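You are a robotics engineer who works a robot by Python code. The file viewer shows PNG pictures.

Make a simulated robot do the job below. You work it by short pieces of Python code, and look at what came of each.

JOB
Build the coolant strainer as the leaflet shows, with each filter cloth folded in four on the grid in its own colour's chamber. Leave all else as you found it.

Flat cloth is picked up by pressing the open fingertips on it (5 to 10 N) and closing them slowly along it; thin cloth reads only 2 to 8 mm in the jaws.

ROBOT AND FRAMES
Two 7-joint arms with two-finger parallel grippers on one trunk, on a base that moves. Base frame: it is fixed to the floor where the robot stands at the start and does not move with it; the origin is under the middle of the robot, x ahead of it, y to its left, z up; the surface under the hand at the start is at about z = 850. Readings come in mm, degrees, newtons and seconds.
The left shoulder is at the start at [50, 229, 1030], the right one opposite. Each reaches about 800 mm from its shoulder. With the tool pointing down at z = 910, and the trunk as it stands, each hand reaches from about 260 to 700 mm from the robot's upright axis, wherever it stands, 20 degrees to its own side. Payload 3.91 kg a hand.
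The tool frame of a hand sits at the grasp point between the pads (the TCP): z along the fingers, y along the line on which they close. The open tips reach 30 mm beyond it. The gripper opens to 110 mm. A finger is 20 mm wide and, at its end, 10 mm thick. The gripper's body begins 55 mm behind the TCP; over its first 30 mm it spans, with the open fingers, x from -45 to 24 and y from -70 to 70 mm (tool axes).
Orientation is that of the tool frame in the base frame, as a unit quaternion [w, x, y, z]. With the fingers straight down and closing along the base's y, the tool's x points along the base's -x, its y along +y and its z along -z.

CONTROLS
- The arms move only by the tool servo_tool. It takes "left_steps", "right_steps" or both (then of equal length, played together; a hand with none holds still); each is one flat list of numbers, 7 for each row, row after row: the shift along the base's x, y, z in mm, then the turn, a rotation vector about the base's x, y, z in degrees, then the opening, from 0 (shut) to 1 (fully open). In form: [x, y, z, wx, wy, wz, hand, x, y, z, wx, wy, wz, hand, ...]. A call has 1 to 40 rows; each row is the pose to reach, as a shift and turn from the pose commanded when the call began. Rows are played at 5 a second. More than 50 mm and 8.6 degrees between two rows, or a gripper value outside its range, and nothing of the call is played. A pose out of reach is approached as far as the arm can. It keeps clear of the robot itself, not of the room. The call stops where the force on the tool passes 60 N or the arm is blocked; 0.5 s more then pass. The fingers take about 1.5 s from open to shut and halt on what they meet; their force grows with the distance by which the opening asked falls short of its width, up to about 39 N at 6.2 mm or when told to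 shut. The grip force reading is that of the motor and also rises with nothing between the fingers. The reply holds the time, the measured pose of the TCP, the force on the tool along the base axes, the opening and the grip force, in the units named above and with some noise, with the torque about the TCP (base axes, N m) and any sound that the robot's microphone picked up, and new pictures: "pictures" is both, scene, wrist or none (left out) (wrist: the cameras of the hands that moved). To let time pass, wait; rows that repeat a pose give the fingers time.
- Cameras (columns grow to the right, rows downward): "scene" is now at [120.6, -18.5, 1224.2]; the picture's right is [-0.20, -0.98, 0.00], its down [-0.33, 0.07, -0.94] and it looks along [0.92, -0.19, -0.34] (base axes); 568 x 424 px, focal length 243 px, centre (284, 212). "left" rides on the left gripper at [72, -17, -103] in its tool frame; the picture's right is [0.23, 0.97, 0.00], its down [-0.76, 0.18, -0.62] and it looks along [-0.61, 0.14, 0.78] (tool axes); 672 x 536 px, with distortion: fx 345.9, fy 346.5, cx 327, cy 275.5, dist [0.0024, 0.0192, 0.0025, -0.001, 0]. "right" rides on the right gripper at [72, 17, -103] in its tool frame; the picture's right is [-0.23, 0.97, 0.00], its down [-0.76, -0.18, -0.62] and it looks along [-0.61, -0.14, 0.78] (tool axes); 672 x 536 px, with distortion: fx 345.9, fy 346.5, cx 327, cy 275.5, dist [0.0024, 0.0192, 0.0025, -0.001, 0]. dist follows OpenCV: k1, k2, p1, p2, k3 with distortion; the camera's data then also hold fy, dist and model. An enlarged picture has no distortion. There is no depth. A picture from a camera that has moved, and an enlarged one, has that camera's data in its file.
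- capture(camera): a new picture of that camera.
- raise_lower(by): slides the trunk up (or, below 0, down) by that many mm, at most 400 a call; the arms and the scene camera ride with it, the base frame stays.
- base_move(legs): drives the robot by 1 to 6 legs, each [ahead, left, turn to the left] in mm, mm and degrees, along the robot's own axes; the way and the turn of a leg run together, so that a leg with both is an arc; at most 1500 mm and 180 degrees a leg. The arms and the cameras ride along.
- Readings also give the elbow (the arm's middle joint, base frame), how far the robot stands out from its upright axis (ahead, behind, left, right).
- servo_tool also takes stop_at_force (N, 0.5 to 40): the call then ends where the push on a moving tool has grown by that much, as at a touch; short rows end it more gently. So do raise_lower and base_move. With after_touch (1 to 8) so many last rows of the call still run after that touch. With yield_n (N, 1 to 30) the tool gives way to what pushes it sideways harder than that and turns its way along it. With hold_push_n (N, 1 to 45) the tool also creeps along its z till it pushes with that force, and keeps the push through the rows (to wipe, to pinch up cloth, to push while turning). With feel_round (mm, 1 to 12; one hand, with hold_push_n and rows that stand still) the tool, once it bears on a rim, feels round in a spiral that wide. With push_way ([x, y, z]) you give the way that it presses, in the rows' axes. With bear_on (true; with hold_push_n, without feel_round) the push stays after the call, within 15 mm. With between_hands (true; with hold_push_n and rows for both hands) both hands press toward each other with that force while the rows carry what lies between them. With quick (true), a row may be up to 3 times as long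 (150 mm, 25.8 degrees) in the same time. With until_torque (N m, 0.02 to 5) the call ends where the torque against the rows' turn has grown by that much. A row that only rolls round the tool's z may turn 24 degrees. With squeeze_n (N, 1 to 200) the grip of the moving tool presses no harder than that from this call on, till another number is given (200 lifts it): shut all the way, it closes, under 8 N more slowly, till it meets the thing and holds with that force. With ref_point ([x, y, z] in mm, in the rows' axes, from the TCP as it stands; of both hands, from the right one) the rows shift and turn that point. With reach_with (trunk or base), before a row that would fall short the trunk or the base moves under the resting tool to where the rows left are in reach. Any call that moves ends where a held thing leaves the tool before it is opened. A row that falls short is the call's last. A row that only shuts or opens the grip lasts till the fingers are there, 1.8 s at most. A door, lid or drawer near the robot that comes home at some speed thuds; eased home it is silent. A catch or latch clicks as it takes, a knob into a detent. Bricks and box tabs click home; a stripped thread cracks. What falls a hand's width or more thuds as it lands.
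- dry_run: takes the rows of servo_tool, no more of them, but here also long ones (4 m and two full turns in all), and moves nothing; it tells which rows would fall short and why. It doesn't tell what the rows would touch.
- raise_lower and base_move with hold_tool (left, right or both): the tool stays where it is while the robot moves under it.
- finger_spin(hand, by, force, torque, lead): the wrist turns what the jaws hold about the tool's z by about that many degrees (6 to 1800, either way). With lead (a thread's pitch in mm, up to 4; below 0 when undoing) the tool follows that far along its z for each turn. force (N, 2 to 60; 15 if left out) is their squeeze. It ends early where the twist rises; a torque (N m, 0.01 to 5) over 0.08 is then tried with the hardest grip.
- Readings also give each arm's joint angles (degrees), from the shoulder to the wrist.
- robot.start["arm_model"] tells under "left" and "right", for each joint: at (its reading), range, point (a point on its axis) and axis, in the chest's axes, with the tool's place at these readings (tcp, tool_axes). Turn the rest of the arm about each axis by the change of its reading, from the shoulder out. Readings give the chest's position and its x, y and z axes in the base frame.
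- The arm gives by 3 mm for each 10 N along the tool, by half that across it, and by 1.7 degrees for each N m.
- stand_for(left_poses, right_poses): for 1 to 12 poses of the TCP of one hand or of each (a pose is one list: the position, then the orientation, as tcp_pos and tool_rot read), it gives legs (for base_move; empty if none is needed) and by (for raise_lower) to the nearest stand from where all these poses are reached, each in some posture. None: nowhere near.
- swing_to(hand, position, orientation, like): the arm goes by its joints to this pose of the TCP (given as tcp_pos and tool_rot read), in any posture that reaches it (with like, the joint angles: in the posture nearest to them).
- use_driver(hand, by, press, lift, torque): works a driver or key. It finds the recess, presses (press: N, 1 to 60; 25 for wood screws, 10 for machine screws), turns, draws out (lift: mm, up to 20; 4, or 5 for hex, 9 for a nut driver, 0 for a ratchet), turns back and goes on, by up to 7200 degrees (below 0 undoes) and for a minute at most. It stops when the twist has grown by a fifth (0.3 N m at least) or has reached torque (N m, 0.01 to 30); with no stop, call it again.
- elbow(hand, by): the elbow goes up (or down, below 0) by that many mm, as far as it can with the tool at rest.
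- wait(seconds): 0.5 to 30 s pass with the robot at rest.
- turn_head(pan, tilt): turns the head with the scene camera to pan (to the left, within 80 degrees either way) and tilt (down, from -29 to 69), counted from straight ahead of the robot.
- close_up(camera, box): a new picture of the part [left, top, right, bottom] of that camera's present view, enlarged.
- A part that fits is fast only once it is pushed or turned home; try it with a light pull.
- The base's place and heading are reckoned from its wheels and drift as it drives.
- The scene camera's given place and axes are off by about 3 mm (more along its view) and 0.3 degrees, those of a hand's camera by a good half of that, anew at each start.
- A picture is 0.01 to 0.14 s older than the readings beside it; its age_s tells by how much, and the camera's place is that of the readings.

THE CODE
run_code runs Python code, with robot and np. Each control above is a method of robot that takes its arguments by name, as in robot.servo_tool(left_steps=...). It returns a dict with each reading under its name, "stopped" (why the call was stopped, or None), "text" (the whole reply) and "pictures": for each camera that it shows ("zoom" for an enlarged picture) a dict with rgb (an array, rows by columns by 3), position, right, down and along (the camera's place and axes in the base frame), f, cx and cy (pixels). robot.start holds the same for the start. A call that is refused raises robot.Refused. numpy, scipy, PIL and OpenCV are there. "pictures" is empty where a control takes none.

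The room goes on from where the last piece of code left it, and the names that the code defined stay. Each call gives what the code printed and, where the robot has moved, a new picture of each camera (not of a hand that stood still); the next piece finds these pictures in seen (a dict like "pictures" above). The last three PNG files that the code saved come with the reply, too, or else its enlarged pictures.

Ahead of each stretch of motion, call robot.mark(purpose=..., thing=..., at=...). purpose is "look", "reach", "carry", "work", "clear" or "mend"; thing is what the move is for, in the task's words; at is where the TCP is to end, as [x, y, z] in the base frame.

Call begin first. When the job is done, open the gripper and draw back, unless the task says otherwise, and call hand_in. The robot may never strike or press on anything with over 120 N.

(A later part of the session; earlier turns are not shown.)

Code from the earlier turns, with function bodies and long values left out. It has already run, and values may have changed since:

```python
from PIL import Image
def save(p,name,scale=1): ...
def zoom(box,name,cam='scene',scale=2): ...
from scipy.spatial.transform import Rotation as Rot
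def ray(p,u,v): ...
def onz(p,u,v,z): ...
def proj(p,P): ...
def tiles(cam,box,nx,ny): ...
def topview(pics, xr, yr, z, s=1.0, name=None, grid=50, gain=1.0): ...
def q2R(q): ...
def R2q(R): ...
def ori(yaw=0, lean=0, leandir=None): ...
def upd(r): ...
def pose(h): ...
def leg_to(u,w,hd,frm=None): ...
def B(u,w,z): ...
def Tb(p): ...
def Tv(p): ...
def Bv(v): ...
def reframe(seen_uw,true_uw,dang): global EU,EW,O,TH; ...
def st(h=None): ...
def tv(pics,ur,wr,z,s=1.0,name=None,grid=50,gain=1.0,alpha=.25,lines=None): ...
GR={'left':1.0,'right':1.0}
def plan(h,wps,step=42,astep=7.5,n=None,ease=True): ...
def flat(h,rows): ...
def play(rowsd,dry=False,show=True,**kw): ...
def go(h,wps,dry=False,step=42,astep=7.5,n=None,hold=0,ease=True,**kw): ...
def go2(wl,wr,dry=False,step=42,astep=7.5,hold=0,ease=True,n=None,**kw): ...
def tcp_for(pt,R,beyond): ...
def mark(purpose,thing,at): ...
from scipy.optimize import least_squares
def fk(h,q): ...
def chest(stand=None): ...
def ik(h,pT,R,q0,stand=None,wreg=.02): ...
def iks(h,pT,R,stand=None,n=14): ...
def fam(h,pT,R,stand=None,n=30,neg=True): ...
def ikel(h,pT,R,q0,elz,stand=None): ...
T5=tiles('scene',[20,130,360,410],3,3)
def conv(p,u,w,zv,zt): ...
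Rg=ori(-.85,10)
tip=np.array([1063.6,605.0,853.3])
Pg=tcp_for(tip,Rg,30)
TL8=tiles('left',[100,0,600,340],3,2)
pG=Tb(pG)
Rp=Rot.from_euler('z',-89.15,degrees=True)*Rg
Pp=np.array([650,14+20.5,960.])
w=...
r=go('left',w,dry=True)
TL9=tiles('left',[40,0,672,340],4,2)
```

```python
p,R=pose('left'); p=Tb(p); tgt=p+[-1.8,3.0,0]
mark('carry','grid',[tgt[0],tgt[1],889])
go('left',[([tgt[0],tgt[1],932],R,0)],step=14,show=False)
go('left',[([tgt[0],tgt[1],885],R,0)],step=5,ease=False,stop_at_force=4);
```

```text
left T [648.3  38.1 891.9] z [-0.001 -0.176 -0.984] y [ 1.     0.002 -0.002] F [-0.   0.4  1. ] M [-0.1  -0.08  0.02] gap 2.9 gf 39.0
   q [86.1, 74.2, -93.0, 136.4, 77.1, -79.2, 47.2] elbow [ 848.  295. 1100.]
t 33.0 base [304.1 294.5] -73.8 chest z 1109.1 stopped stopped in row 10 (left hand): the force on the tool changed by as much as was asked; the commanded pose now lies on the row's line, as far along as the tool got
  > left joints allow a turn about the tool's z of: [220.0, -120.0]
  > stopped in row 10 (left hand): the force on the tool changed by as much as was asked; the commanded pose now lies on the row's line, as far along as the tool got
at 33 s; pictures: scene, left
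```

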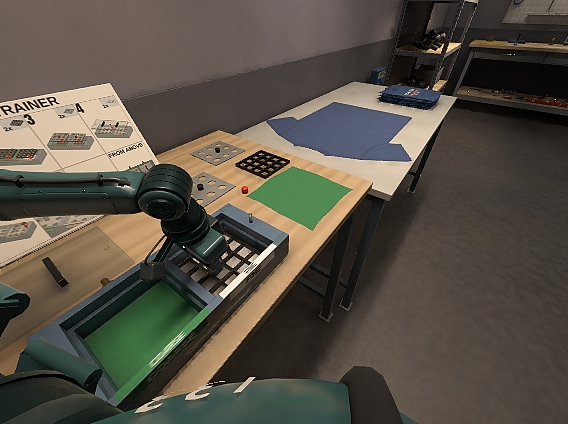

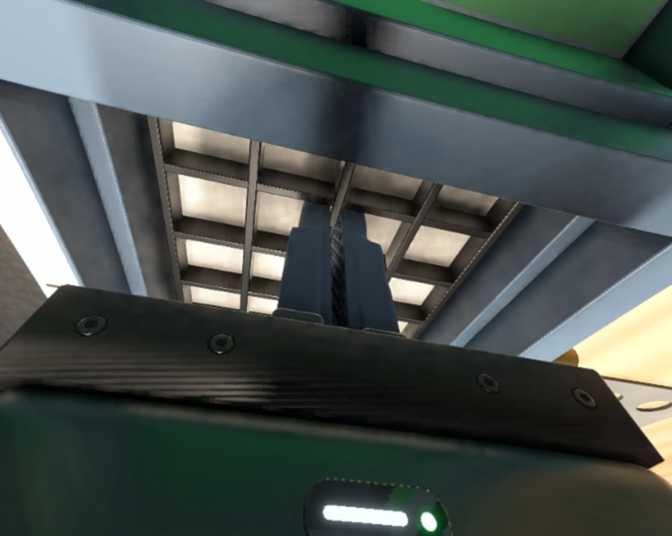

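```python
p,R=pose('left'); p=Tb(p)
mark('clear','grid',p+[0,0,60])
go('left',[(None,None,.17)],n=1,show=False)
Rn=ori(0,18); Pn=tcp_for((1188,422.5,854.6),Rn,30)
w=[(p+[0,3,35],R,.17),(p+[20,30,85],R,.25),((800,260,995),ori(-45,12),.45),((1000,425,970),ori(-10,16),.55),(Pn+[-18,0,45],Rn,.55)]
r=go('left',w+[(Pn,Rn,.55)],dry=True)
if 'every row' in r['text']:
    mark('reach','far nut',Pn)
    go('left',w,hold=1)
    TLa=tiles('left',[150,30,520,310],2,2)
    tv(TLa,(1140,1240),(370,480),864.5,8,'g.png',grid=10,gain=1.3,alpha=.15);
    zoom([150,195,300,320],'s.png')
```

```text
DRY left hand would fall short: row 6, 7, 8 (row 6: joint 4 at its end (1 is at the shoulder); short by 29.0 mm and 5.0 degrees; another posture of the arm reaches the last pose; with reach_with the robot looks for a place from which the rows are in reach)
at 34 s; pictures: scene, left
```

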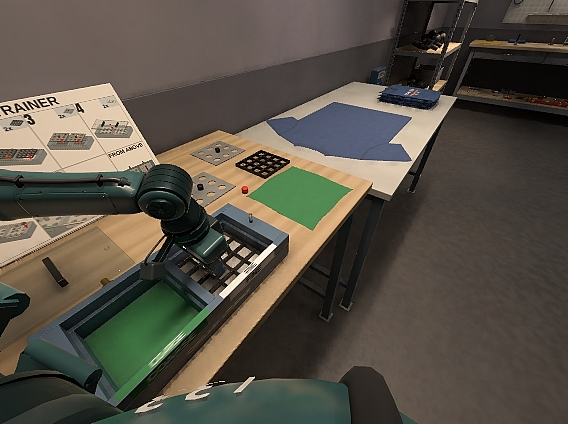

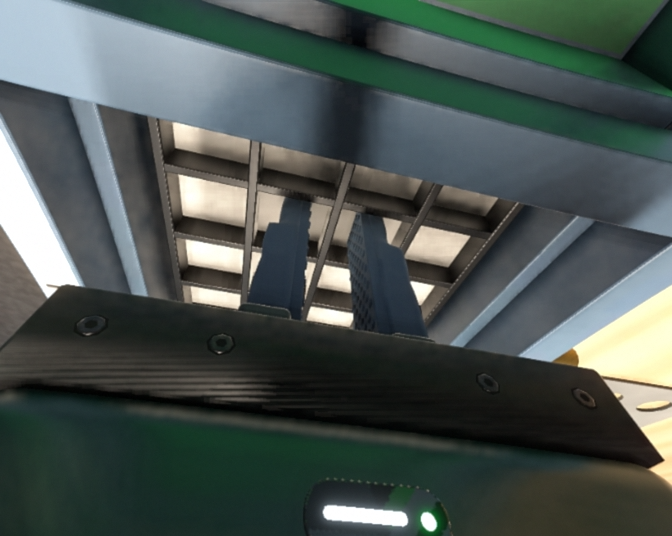

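```python
w=[(p+[0,3,35],R,.17),(p+[25,10,80],R,.25),((790,90,975),ori(-65,10),.35),((890,290,970),ori(-30,12),.5),((1020,420,955),ori(-8,16),.55),(Pn+[-18,0,45],Rn,.55)]
r=go('left',w+[(Pn,Rn,.55)],dry=True)
if 'every row' in r['text']:
    mark('reach','far nut',Pn)
    go('left',w,hold=1)
    TLa=tiles('left',[150,30,520,310],2,2)
    tv(TLa,(1140,1240),(370,480),864.5,8,'g.png',grid=10,gain=1.3,alpha=.15);
    zoom([150,195,300,320],'s.png')
```

```text
DRY every row is in reach
left T [1159.8  423.2  928.5] z [ 0.306 -0.004 -0.952] y [ 0.002  1.    -0.004] F [0.1 0.  0.3] M [-0.02 -0.03 -0.01] gap 59.7 gf 0.0
   q [97.3, 108.9, -92.9, 48.2, 81.7, -74.0, 13.4] elbow [ 808.  470. 1106.]
t 38.3 base [304.1 294.5] -73.8 chest z 1113.0 stopped None
  > left joints allow a turn about the tool's z of: [180.0, -160.0]
at 38 s; pictures: scene, left, g.png, s.png
```

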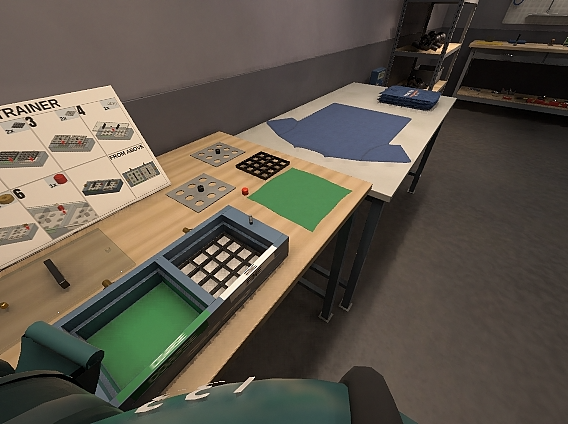

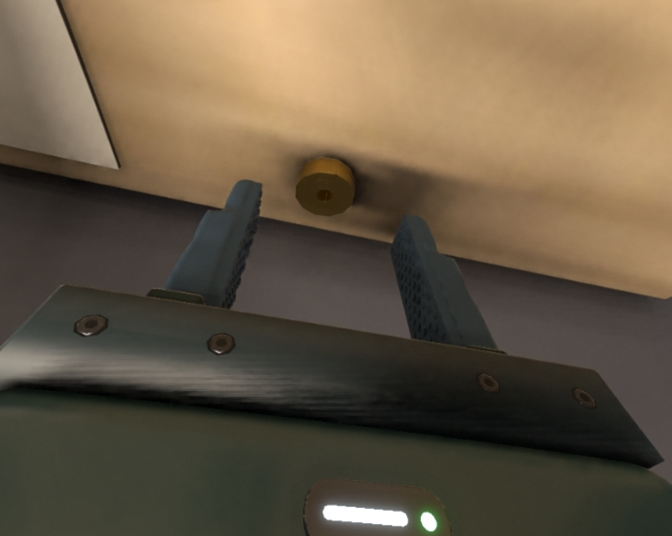

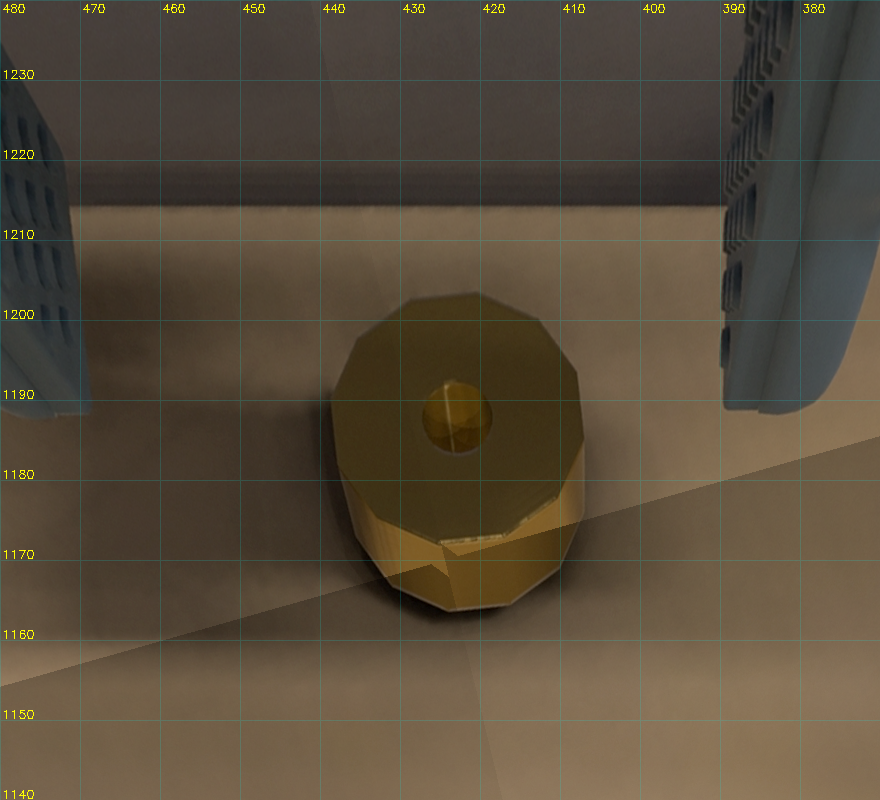

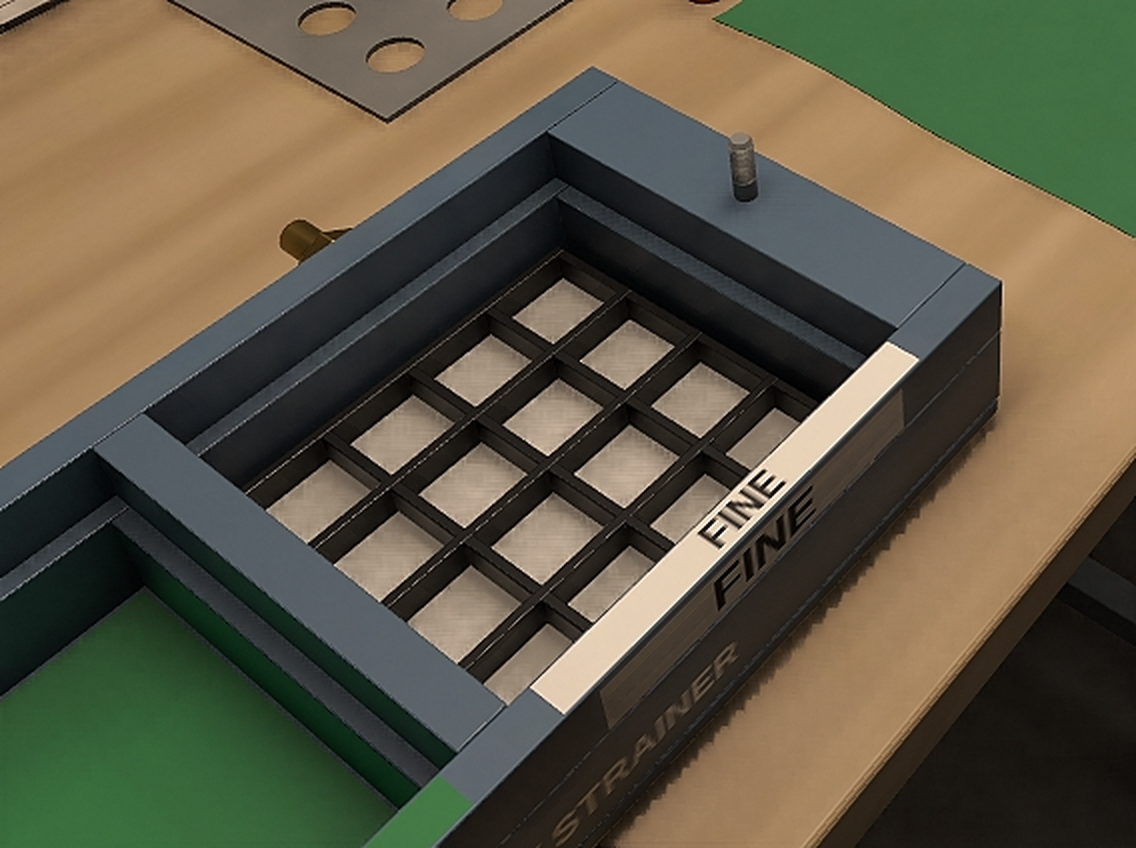

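```python
Rn=ori(6.5,18); Pn=tcp_for((1188,422.8,854.8),Rn,30)
go('left',[(Pn+[-3,0,15],Rn,.47),(Pn,Rn,.47)],step=12,hold=1,show=False)
go('left',[(None,None,0)],n=1);
```

```text
left T [1179.4  418.2  883.3] z [ 0.311  0.039 -0.949] y [-0.113  0.994  0.004] F [-0.6  0.5 -0.2] M [ 0.01  0.   -0.01] gap 29.3 gf 38.7
   q [101.1, 101.5, -110.2, 36.1, 91.1, -65.3, 16.3] elbow [ 824.  436. 1097.]
t 41.0 base [304.1 294.5] -73.8 chest z 1113.0 stopped None
  > left_mean force: [-0.16, -0.13, -0.04]
  > right_mean force: [0.17, 0.04, 0.15]
  > left joints allow a turn about the tool's z of: [180.0, -150.0]
at 41 s; pictures: scene, left
```

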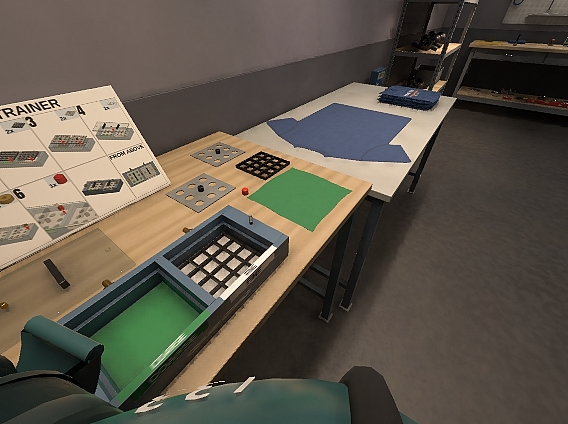

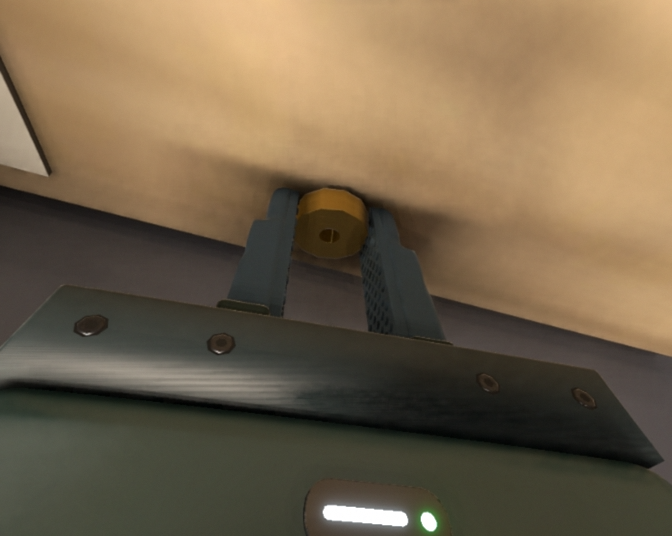

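```python
pn,Rn_=pose('left'); pn=Tb(pn)
Rd=ori(-60,18); Pd=tcp_for((850,20,855),Rd,30)
w=[(pn+[-12,0,35],Rn,0),((1010,420,945),ori(-5,18),0),((900,290,955),ori(-25,18),0),((850,90,940),ori(-52,18),0),(Pd+[0,0,10],Rd,0)]
r=go('left',w,dry=True)
if 'every row' in r['text']:
    mark('carry','far nut',Pd)
    go('left',w,show=False)
    go('left',[(Pd+[0,0,-4],Rd,0)],step=3,ease=False,stop_at_force=3)
```

```text
DRY every row is in reach
left T [846.5  28.4 881.9] z [ 0.153 -0.268 -0.951] y [ 0.868  0.496 -0.   ] F [ 0.5  0.1 -0.5] M [-0.    0.01  0.  ] gap 28.8 gf 39.4
   q [84.5, 89.6, -93.7, 114.5, 74.0, -67.9, 42.0] elbow [ 843.  375. 1107.]
t 46.7 base [304.1 294.5] -73.8 chest z 1111.8 stopped stopped in row 5 (left hand): the force on the tool changed by as much as was asked; the commanded pose now lies on the row's line, as far along as the tool got
  > left joints allow a turn about the tool's z of: [210.0, -130.0]
  > stopped in row 5 (left hand): the force on the tool changed by as much as was asked; the commanded pose now lies on the row's line, as far along as the tool got
at 47 s; pictures: scene, left
```

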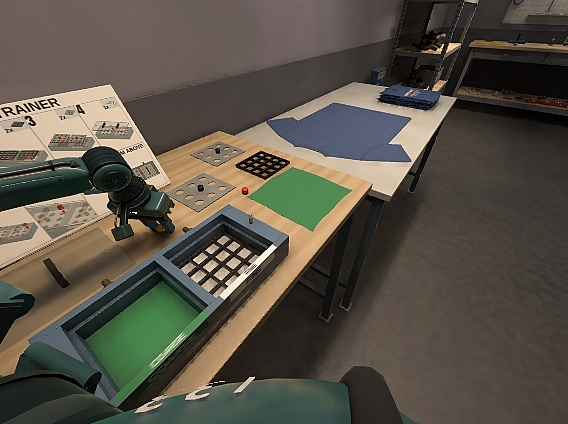

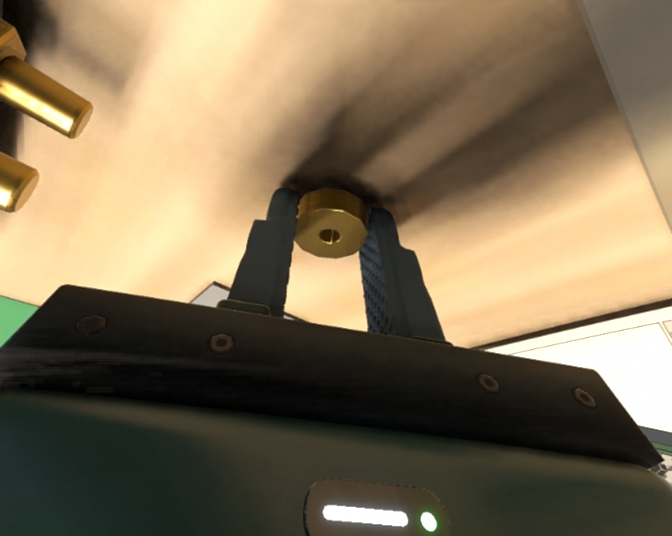

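```python
p,R=pose('left'); p=Tb(p)
mark('clear','far nut',(700,10,1010))
go('left',[(None,None,.45)],n=1,show=False)
go('left',[(p+[-4,6,45],R,.45),((800,25,985),ori(-75,10),.45),((700,10,1010),ori(-105,0),.42)])
mark('reach','white filter cloth',(670,585,950))
lg=leg_to(220,380,15); print(lg)
upd(robot.base_move(legs=[lg])); st()
```

```text
left T [ 701.3   10.6 1010.4] z [-0.001  0.001 -1.   ] y [ 0.967 -0.255 -0.002] F [ 0.5  0.3 -0.3] M [0.   0.   0.01] gap 46.8 gf 0.1
   q [97.1, 68.8, -80.9, 117.5, 99.8, -102.6, 19.0] elbow [ 847.  264. 1129.]
t 50.1 base [304.1 294.5] -73.8 chest z 1112.1 stopped None
  > left joints allow a turn about the tool's z of: [190.0, -150.0]
[-127.62955406124361, 36.807085849443396, 88.8]
left T [ 505.4  772.8 1010.7] z [ 0.    -0.002 -1.   ] y [ 0.254  0.967 -0.002] F [ 0.6 -0.1 -0.4] M [ 0.03 -0.01  0.02] gap 46.8 gf 0.1
   q [97.1, 68.9, -80.9, 117.5, 99.8, -102.6, 19.0] elbow [ 253.  918. 1131.]
right T [ 762.   145.1 1050.6] z [ 0.001 -0.002 -1.   ] y [-0.281  0.96  -0.002] F [ 0.6 -0.4  0.4] M [0.03 0.04 0.04] gap 110.1 gf 0.2
   q [87.4, 63.1, -62.9, 94.2, 90.6, -114.8, 30.9] elbow [ 564.  -40. 1116.]
t 54.3 base [227.4 375.6] 16.3 chest z 1112.1 stopped None
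at 54 s; pictures: scene, right, left
```

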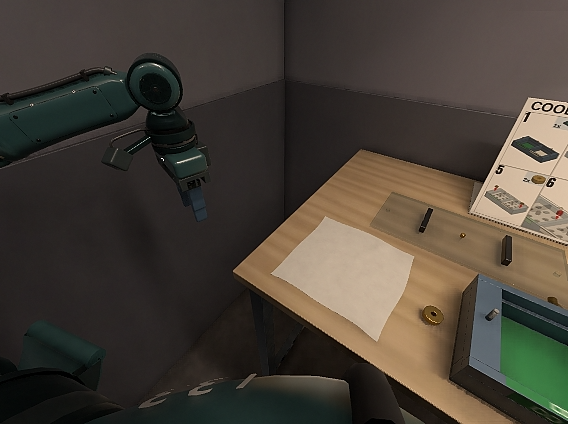

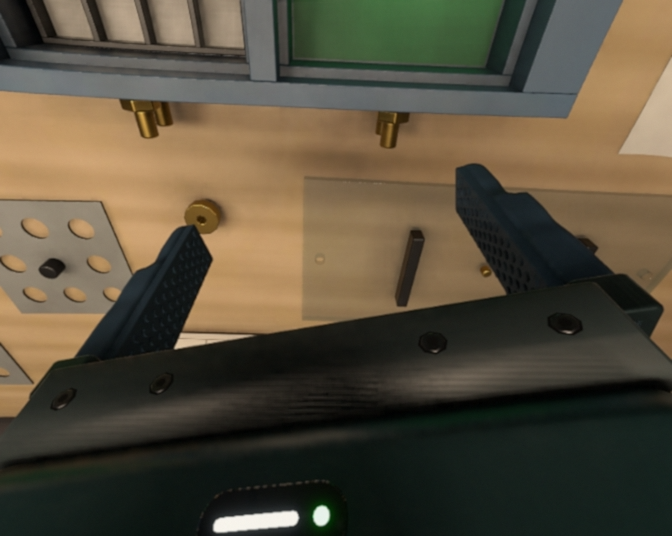

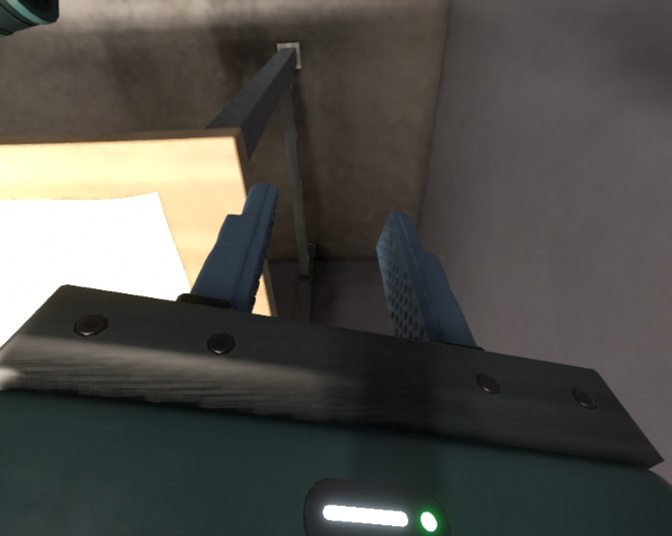

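```python
mark('look','white filter cloth',Tb(pose('left')[0]))
upd(robot.turn_head(pan=-15,tilt=45))
TS=tiles('scene',[60,130,540,400],4,3)
TR=tiles('right',[0,0,672,340],4,2)
tv(TS,(490,880),(-120,720),850,1.6,'t.png',gain=1.2);
tv(TS,(540,780),(-120,320),912.5,2.5,'h.png',grid=20,gain=1.3);
tv(TR,(620,800),(-120,320),912.5,2.5,'h2.png',grid=20,gain=1.3);
```

```text
at 56 s; pictures: scene, t.png, h.png, h2.png
```

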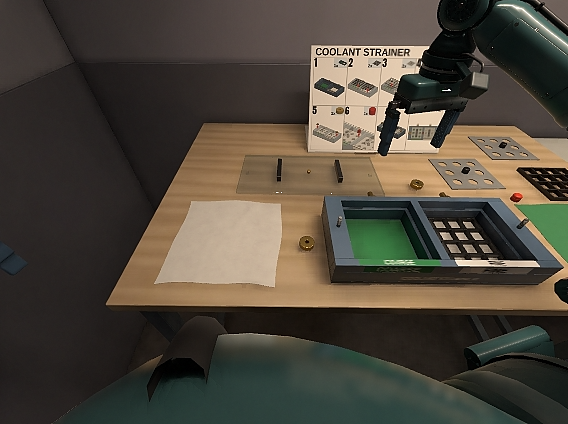

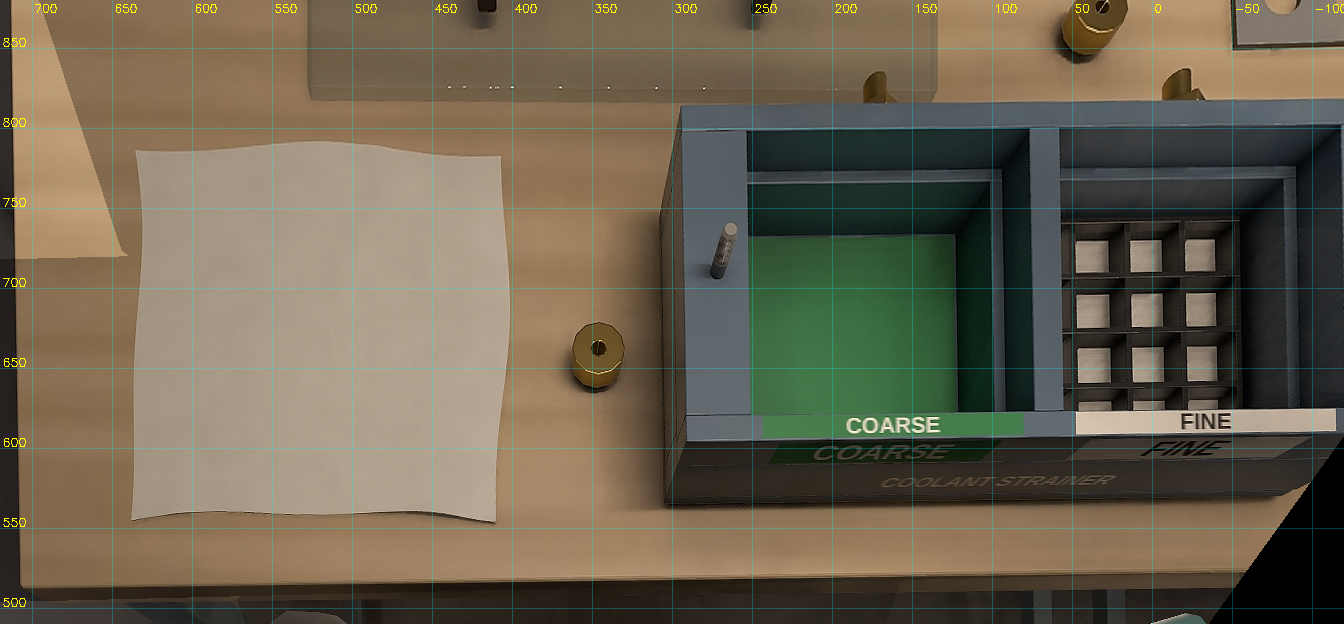

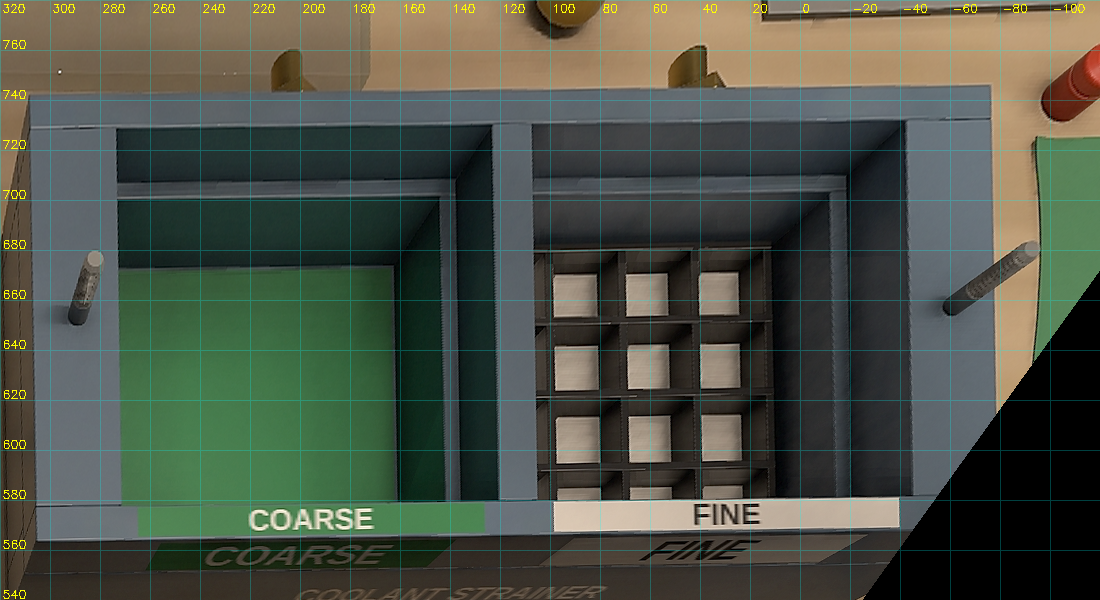

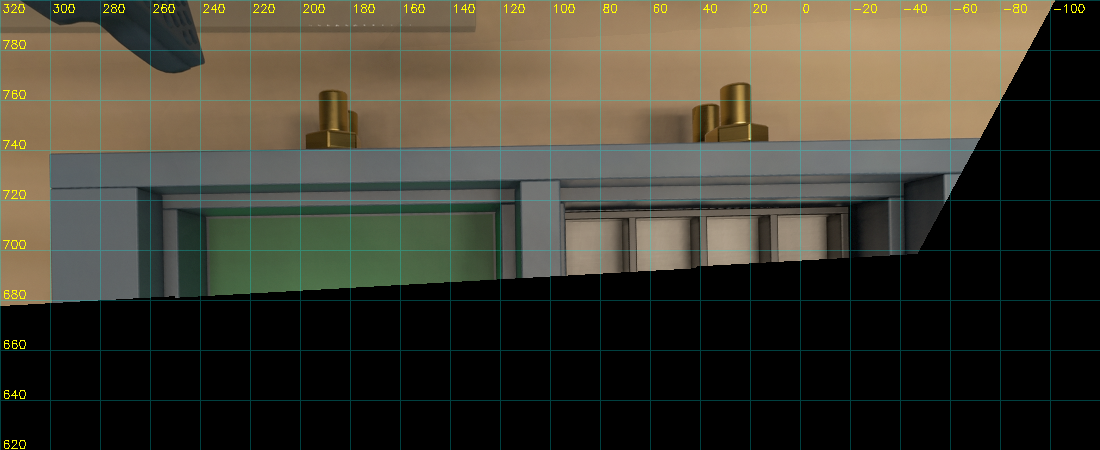

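```python
def hp(c,a,u,w,z=912.5):
    a=np.radians(a); return B(c[0]+u*np.cos(a)-w*np.sin(a),c[1]+u*np.sin(a)+w*np.cos(a),z)
obs=[]
for pic,c,a,pts in [(T5[0],(649.6,96.8),.23,[((90,195),(746.8,293.2)),((90,-195),(745.2,-95.6)),((-90,-195),(565.6,-94.8)),((76,8),(732.8,106.4)),((-76,-8),(580,90.8)),((76,160),(733.6,258.8)),((76,-160),(731.6,-61.2))]),
                    (TS[0],(652.2,102.9),.96,[((90,195),(741.6,307.6)),((90,-195),(746,-76)),((-90,195),(563.6,305.2)),((76,8),(730.4,122.8)),((-76,-8),(580.4,105.2)),((76,-160),(732,-42.4)),((-76,-160),(581.6,-45.2))])]:
    for m,s in pts: obs.append((pic,hp(c,a,*m),B(s[0],s[1],912.5)))
def fixcam(p,x):
    M=np.array([p['right'],p['down'],p['along']]).T
    M2=M@Rot.from_rotvec(np.radians(x[3:6])).as_matrix()
    q=dict(p); q['position']=np.array(p['position'])+M@x[:3]; q['right'],q['down'],q['along']=M2.T
    return q
def f(x):
    r=[]
    for pic,Pt,Ps in obs:
        uv=proj(pic,Ps); r+=list((onz(fixcam(pic,x),uv[0],uv[1],912.5+x[6])-Pt)[:2])
    return np.concatenate([r,x[:3]/[3,3,6],x[3:6]/.3,[x[6]/1.5]])
s=least_squares(f,np.zeros(7)); print(s.x.round(2)); print(f(s.x)[:-7].reshape(-1,2).round(1).T)
XS=s.x[:6]
_tiles=tiles
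def tiles(cam,box,nx,ny):
    t=_tiles(cam,box,nx,ny)
    return [fixcam(p,XS) for p in t] if cam=='scene' else t
reframe((652.2,102.9),(650,98),.96)
TS=[fixcam(p,XS) for p in TS]
tv(TS,(490,880),(-120,720),850,1.6,'t.png',gain=1.2); st()
```

```text
[ 4.64  3.45 -5.14  0.19  0.31 -0.04 -0.54]
[[ 0.7 -1.9 -1.8  0.2 -0.5  1.6 -1.6  1.4  0.2  1.7  1.2  1.4  0.3 -0.2]
 [-0.1  0.1  2.2 -0.   1.8  0.3 -0.2 -0.8  0.1  0.5 -0.6  1.  -0.3  0.7]]
left T [ 514.3  770.2 1010.8] z [ 0.    -0.002 -1.   ] y [ 0.27   0.963 -0.002] F [ 0.9 -0.1  0.5] M [-0.01  0.03  0.01] gap 46.8 gf 0.0
   q [97.1, 68.8, -80.9, 117.5, 99.8, -102.6, 19.0] elbow [ 265.  920. 1131.]
right T [ 760.4  138.3 1050.6] z [ 0.001 -0.002 -1.   ] y [-0.265  0.964 -0.002] F [-0.3 -0.2  0. ] M [0.   0.   0.02] gap 110.1 gf 0.0
   q [87.4, 63.1, -62.9, 94.2, 90.6, -114.8, 30.9] elbow [ 559.  -44. 1116.]
t 55.7 base [229.8 377.8] 15.34 chest z 1112.1 stopped None
at 56 s; pictures: t.png
```

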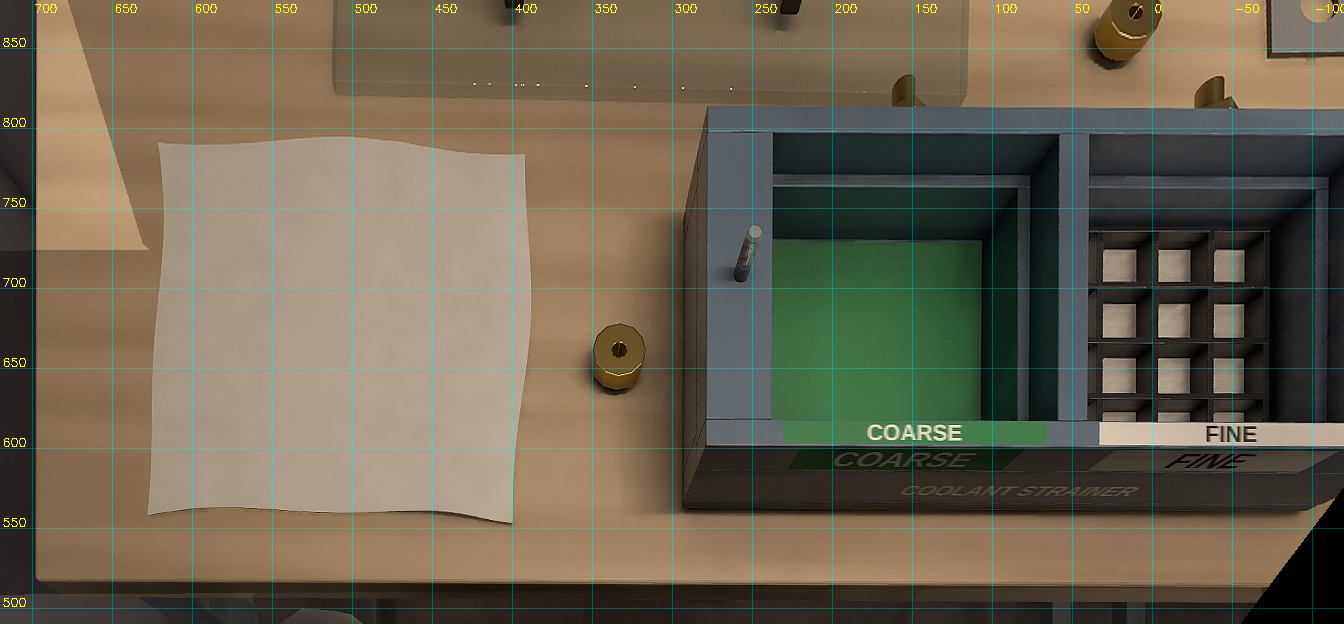

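```python
RL=ori(-91.6); RR=ori(88.4); g0=.46
PLc=np.array([674.5,584,885.]); PRc=np.array([670.3,434,885.])
wl=[((620,650,965),ori(-50),g0),(PLc+[0,3,35],RL,g0),(PLc,RL,g0)]
wr=[((715,310,1010),ori(55),.6),(PRc+[0,-8,45],RR,g0),(PRc,RR,g0)]
r=go2(wl,wr,dry=True)
if 'every row' in r['text']:
    mark('reach','white filter cloth',PRc)
    go2(wl,wr,hold=1)
```

```text
DRY every row is in reach
left T [675.4 581.7 883.4] z [-0.     0.003 -1.   ] y [ 1.    -0.027 -0.001] F [0.1 0.1 0.1] M [ 0.   -0.01  0.  ] gap 50.3 gf 0.1
   q [84.5, 24.4, -89.2, 89.1, 84.9, -88.5, -42.2] elbow [ 464.  795. 1086.]
right T [669.5 434.4 884. ] z [-0.004  0.001 -1.   ] y [-1.     0.03   0.004] F [-0.2 -0.4 -0.7] M [ 0.03 -0.01  0.02] gap 50.6 gf 0.0
   q [82.8, 25.9, -87.8, 99.1, 83.7, -90.0, 0.1] elbow [ 641.  135. 1077.]
t 58.7 base [229.8 377.8] 15.34 chest z 1111.7 stopped None
  > left joints allow a turn about the tool's z of: [130.0, -210.0]
  > right joints allow a turn about the tool's z of: [170.0, -170.0]
at 59 s; pictures: scene, right, left
```

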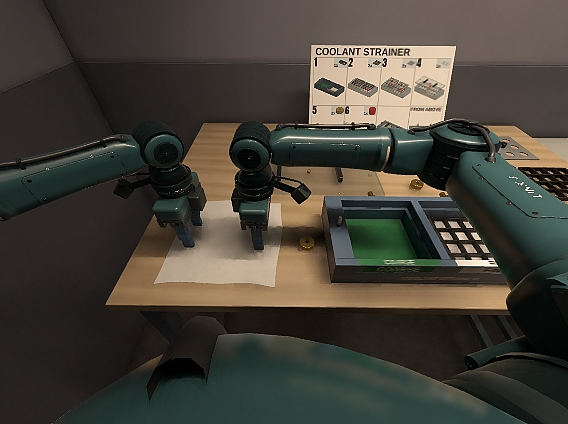

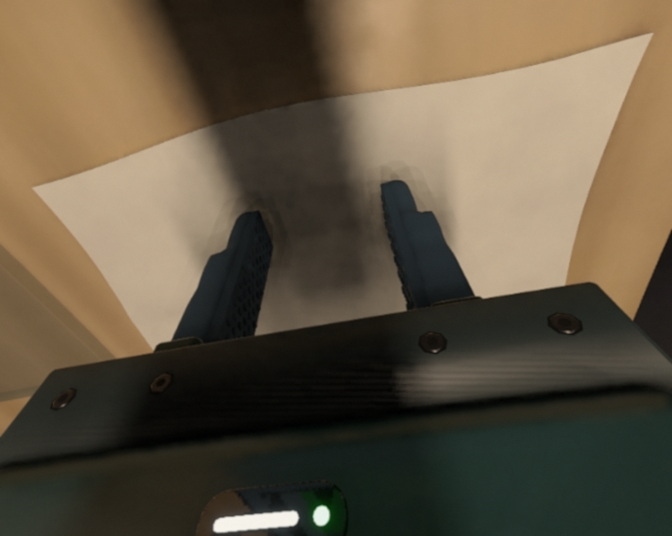

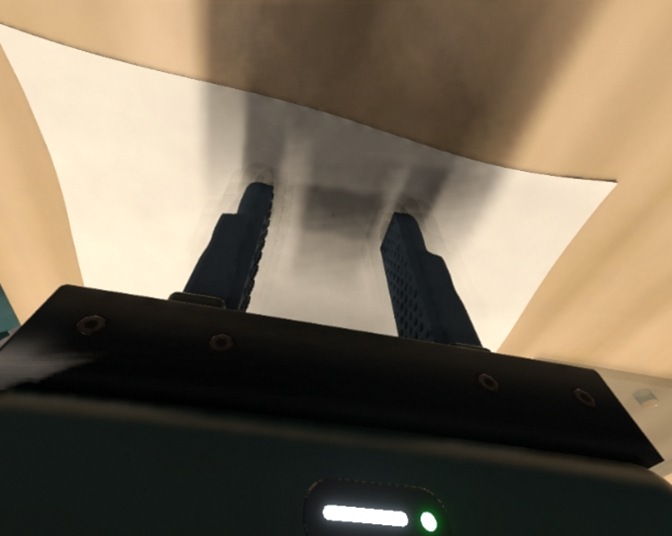

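```python
a=tv([seen['left']],(530,820),(480,660),851,3,None,grid=0)
b=tv([seen['right']],(530,820),(360,540),851,3,None,grid=0)
tv([seen['left']],(530,820),(480,660),851,3,'a.png',grid=20)
tv([seen['right']],(530,820),(360,540),851,3,'b.png',grid=20);
Image.fromarray(np.hstack([np.array(Image.open('a.png')),np.array(Image.open('b.png'))])).save('c.png')
import os; os.remove('a.png'); os.remove('b.png')
```

```text
at 59 s; pictures: c.png
```

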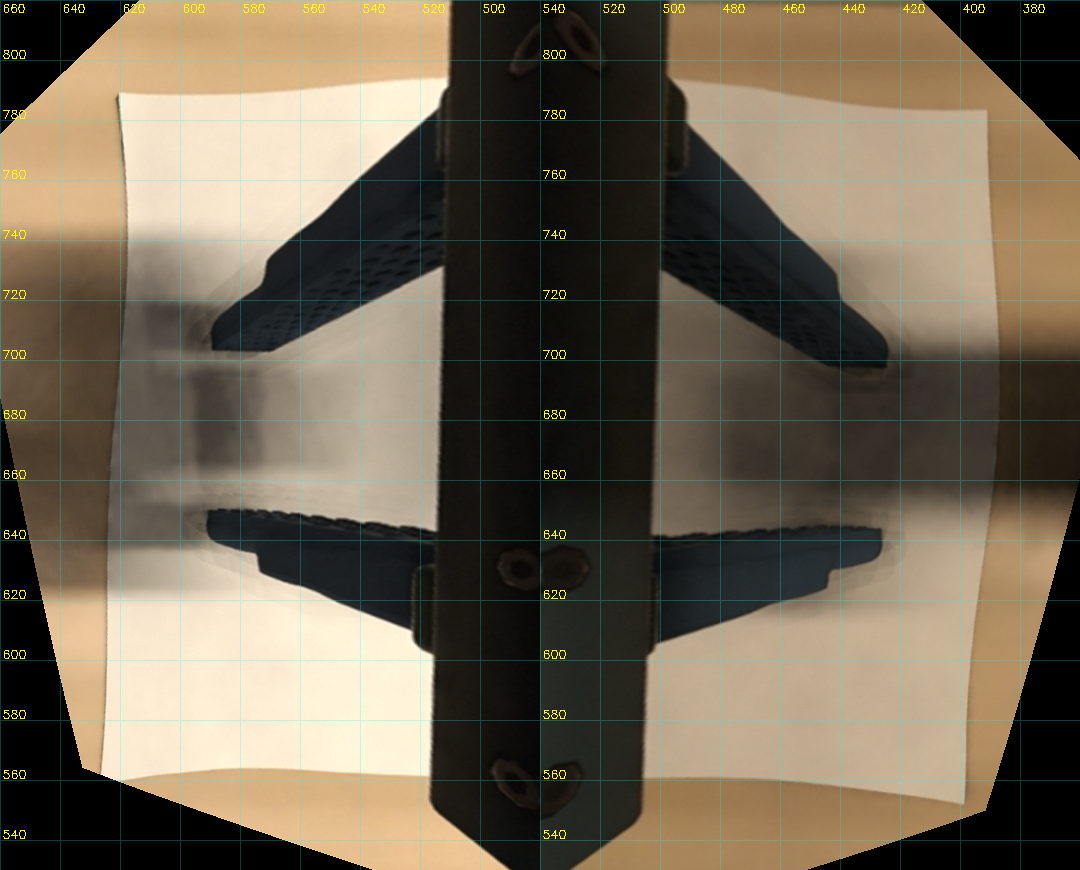

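```python
def pinch(hs,g0,push=7,nclose=12,pre=4,**kw):
    gs=[g0]*pre+list(np.linspace(g0,0,nclose+1)[1:])+[0,0]
    a={h+'_steps':[float(x) for g in gs for x in (0,0,0,0,0,0,g)] for h in hs}
    r=upd(robot.servo_tool(**a,hold_push_n=push,**kw))
    for h in hs: GR[h]=0
    st(hs[0] if len(hs)==1 else None); return r
mark('work','white filter cloth',PRc+[0,0,-4])
pinch(['left','right'],g0)
zoom([130,170,330,310],'s.png');
```

```text
left T [674.5 582.  880.7] z [-0.001 -0.004 -1.   ] y [ 1.    -0.025 -0.001] F [-0.6 -0.   7.4] M [ 0.02  0.01 -0.01] gap 2.7 gf 39.0
   q [83.9, 24.4, -89.0, 88.6, 84.8, -88.2, -42.6] elbow [ 466.  798. 1082.]
right T [669.4 435.  881.2] z [ 0.002  0.006 -1.   ] y [-1.     0.025 -0.002] F [0.9 0.5 7.5] M [ 0.   -0.01  0.  ] gap 2.1 gf 39.2
   q [82.2, 25.9, -87.8, 99.2, 82.9, -89.7, 0.0] elbow [ 639.  136. 1073.]
t 64.9 base [229.8 377.8] 15.34 chest z 1111.3 stopped None
  > left_mean force: [-0.58, 0.26, 6.63]
  > right_mean force: [-0.14, 0.11, 6.57]
  > left joints allow a turn about the tool's z of: [130.0, -210.0]
  > right joints allow a turn about the tool's z of: [170.0, -170.0]
at 65 s; pictures: scene, right, left, s.png
```

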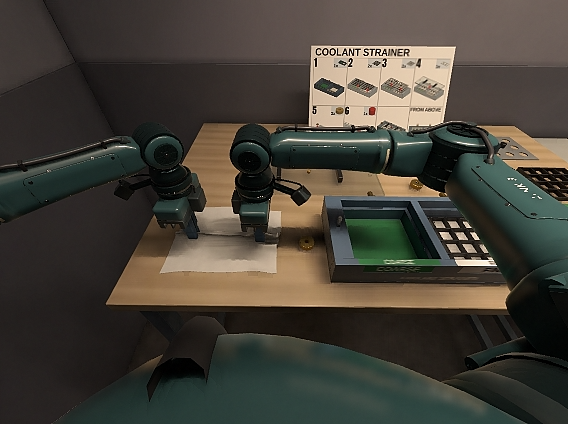

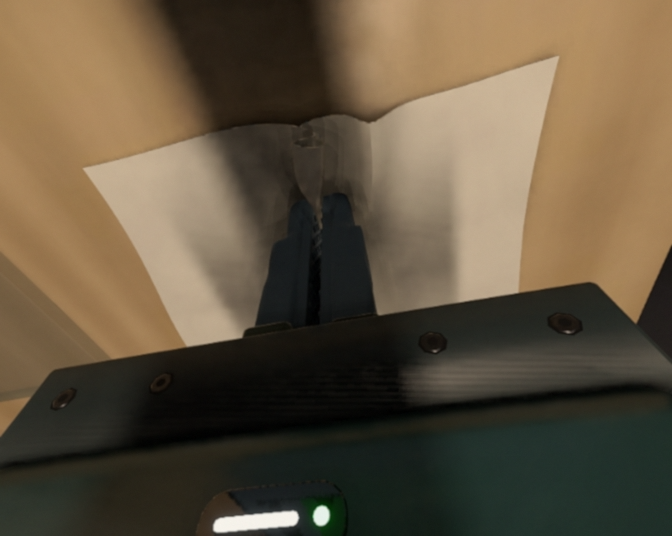

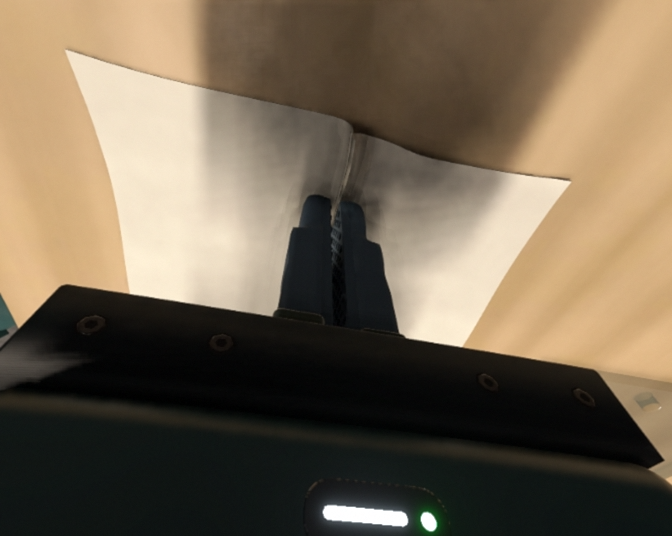

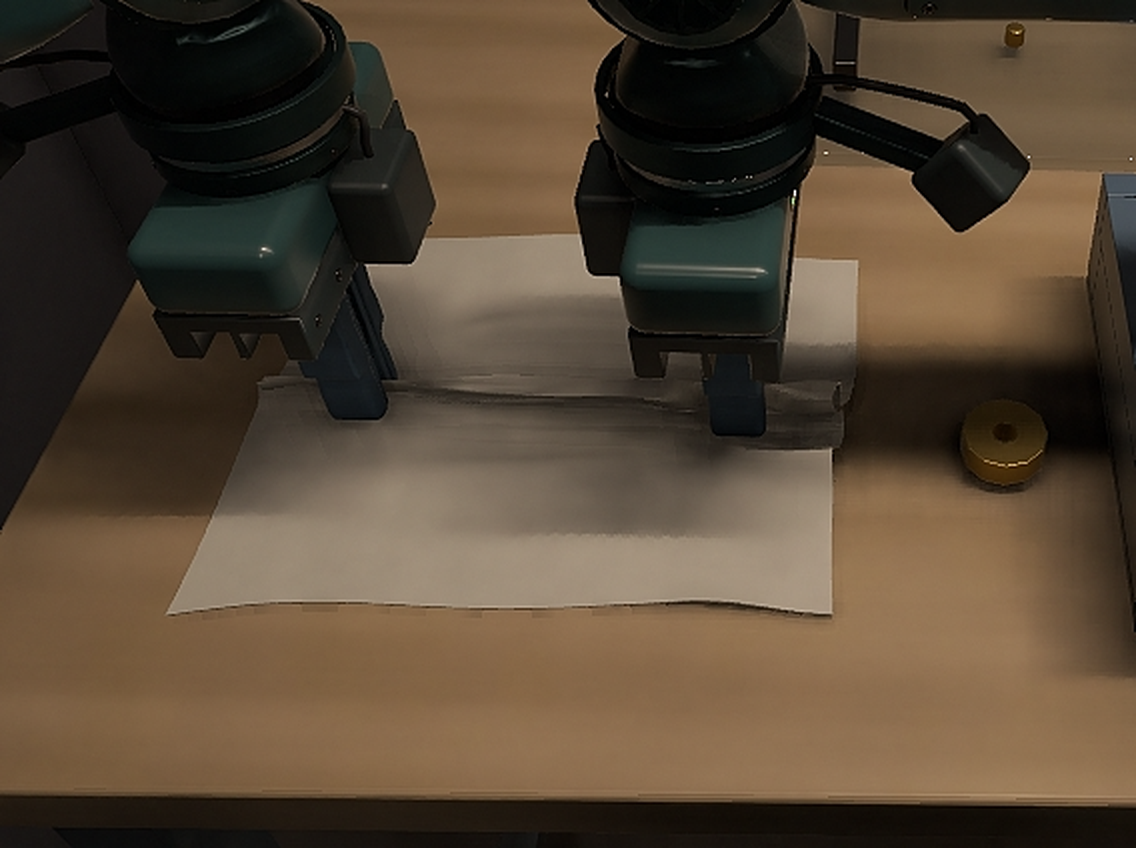

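```python
pl,_=pose('left'); pr,_=pose('right'); pl=Tb(pl); pr=Tb(pr)
mark('work','white filter cloth',pr+[20,0,105])
go2([(pl+[0,0,60],RL,0),(pl+[20,0,105],RL,0)],[(pr+[0,0,60],RR,0),(pr+[20,0,105],RR,0)],step=12,hold=2)
zoom([120,140,330,300],'s.png');
```

```text
left T [695.3 582.9 983.8] z [-0.002  0.004 -1.   ] y [ 1.    -0.024 -0.002] F [ 0.  -1.3  0.2] M [-0.02  0.02  0.03] gap 2.7 gf 39.3
   q [93.6, 21.0, -83.8, 82.0, 92.3, -98.1, -45.5] elbow [ 476.  780. 1133.]
right T [687.8 434.1 981.7] z [-0.002 -0.006 -1.   ] y [-1.     0.024  0.002] F [-0.3  1.1  0.4] M [ 0.01 -0.04 -0.03] gap 2.1 gf 39.2
   q [91.2, 24.5, -80.5, 94.2, 91.9, -100.3, -3.2] elbow [ 646.  143. 1121.]
t 67.7 base [229.8 377.8] 15.34 chest z 1110.6 stopped None
  > left_mean force: [-1.0, -1.06, -0.06]
  > right_mean force: [0.31, 0.98, -0.16]
  > left joints allow a turn about the tool's z of: [120.0, -220.0]
  > right joints allow a turn about the tool's z of: [170.0, -160.0]
at 68 s; pictures: scene, right, left, s.png
```

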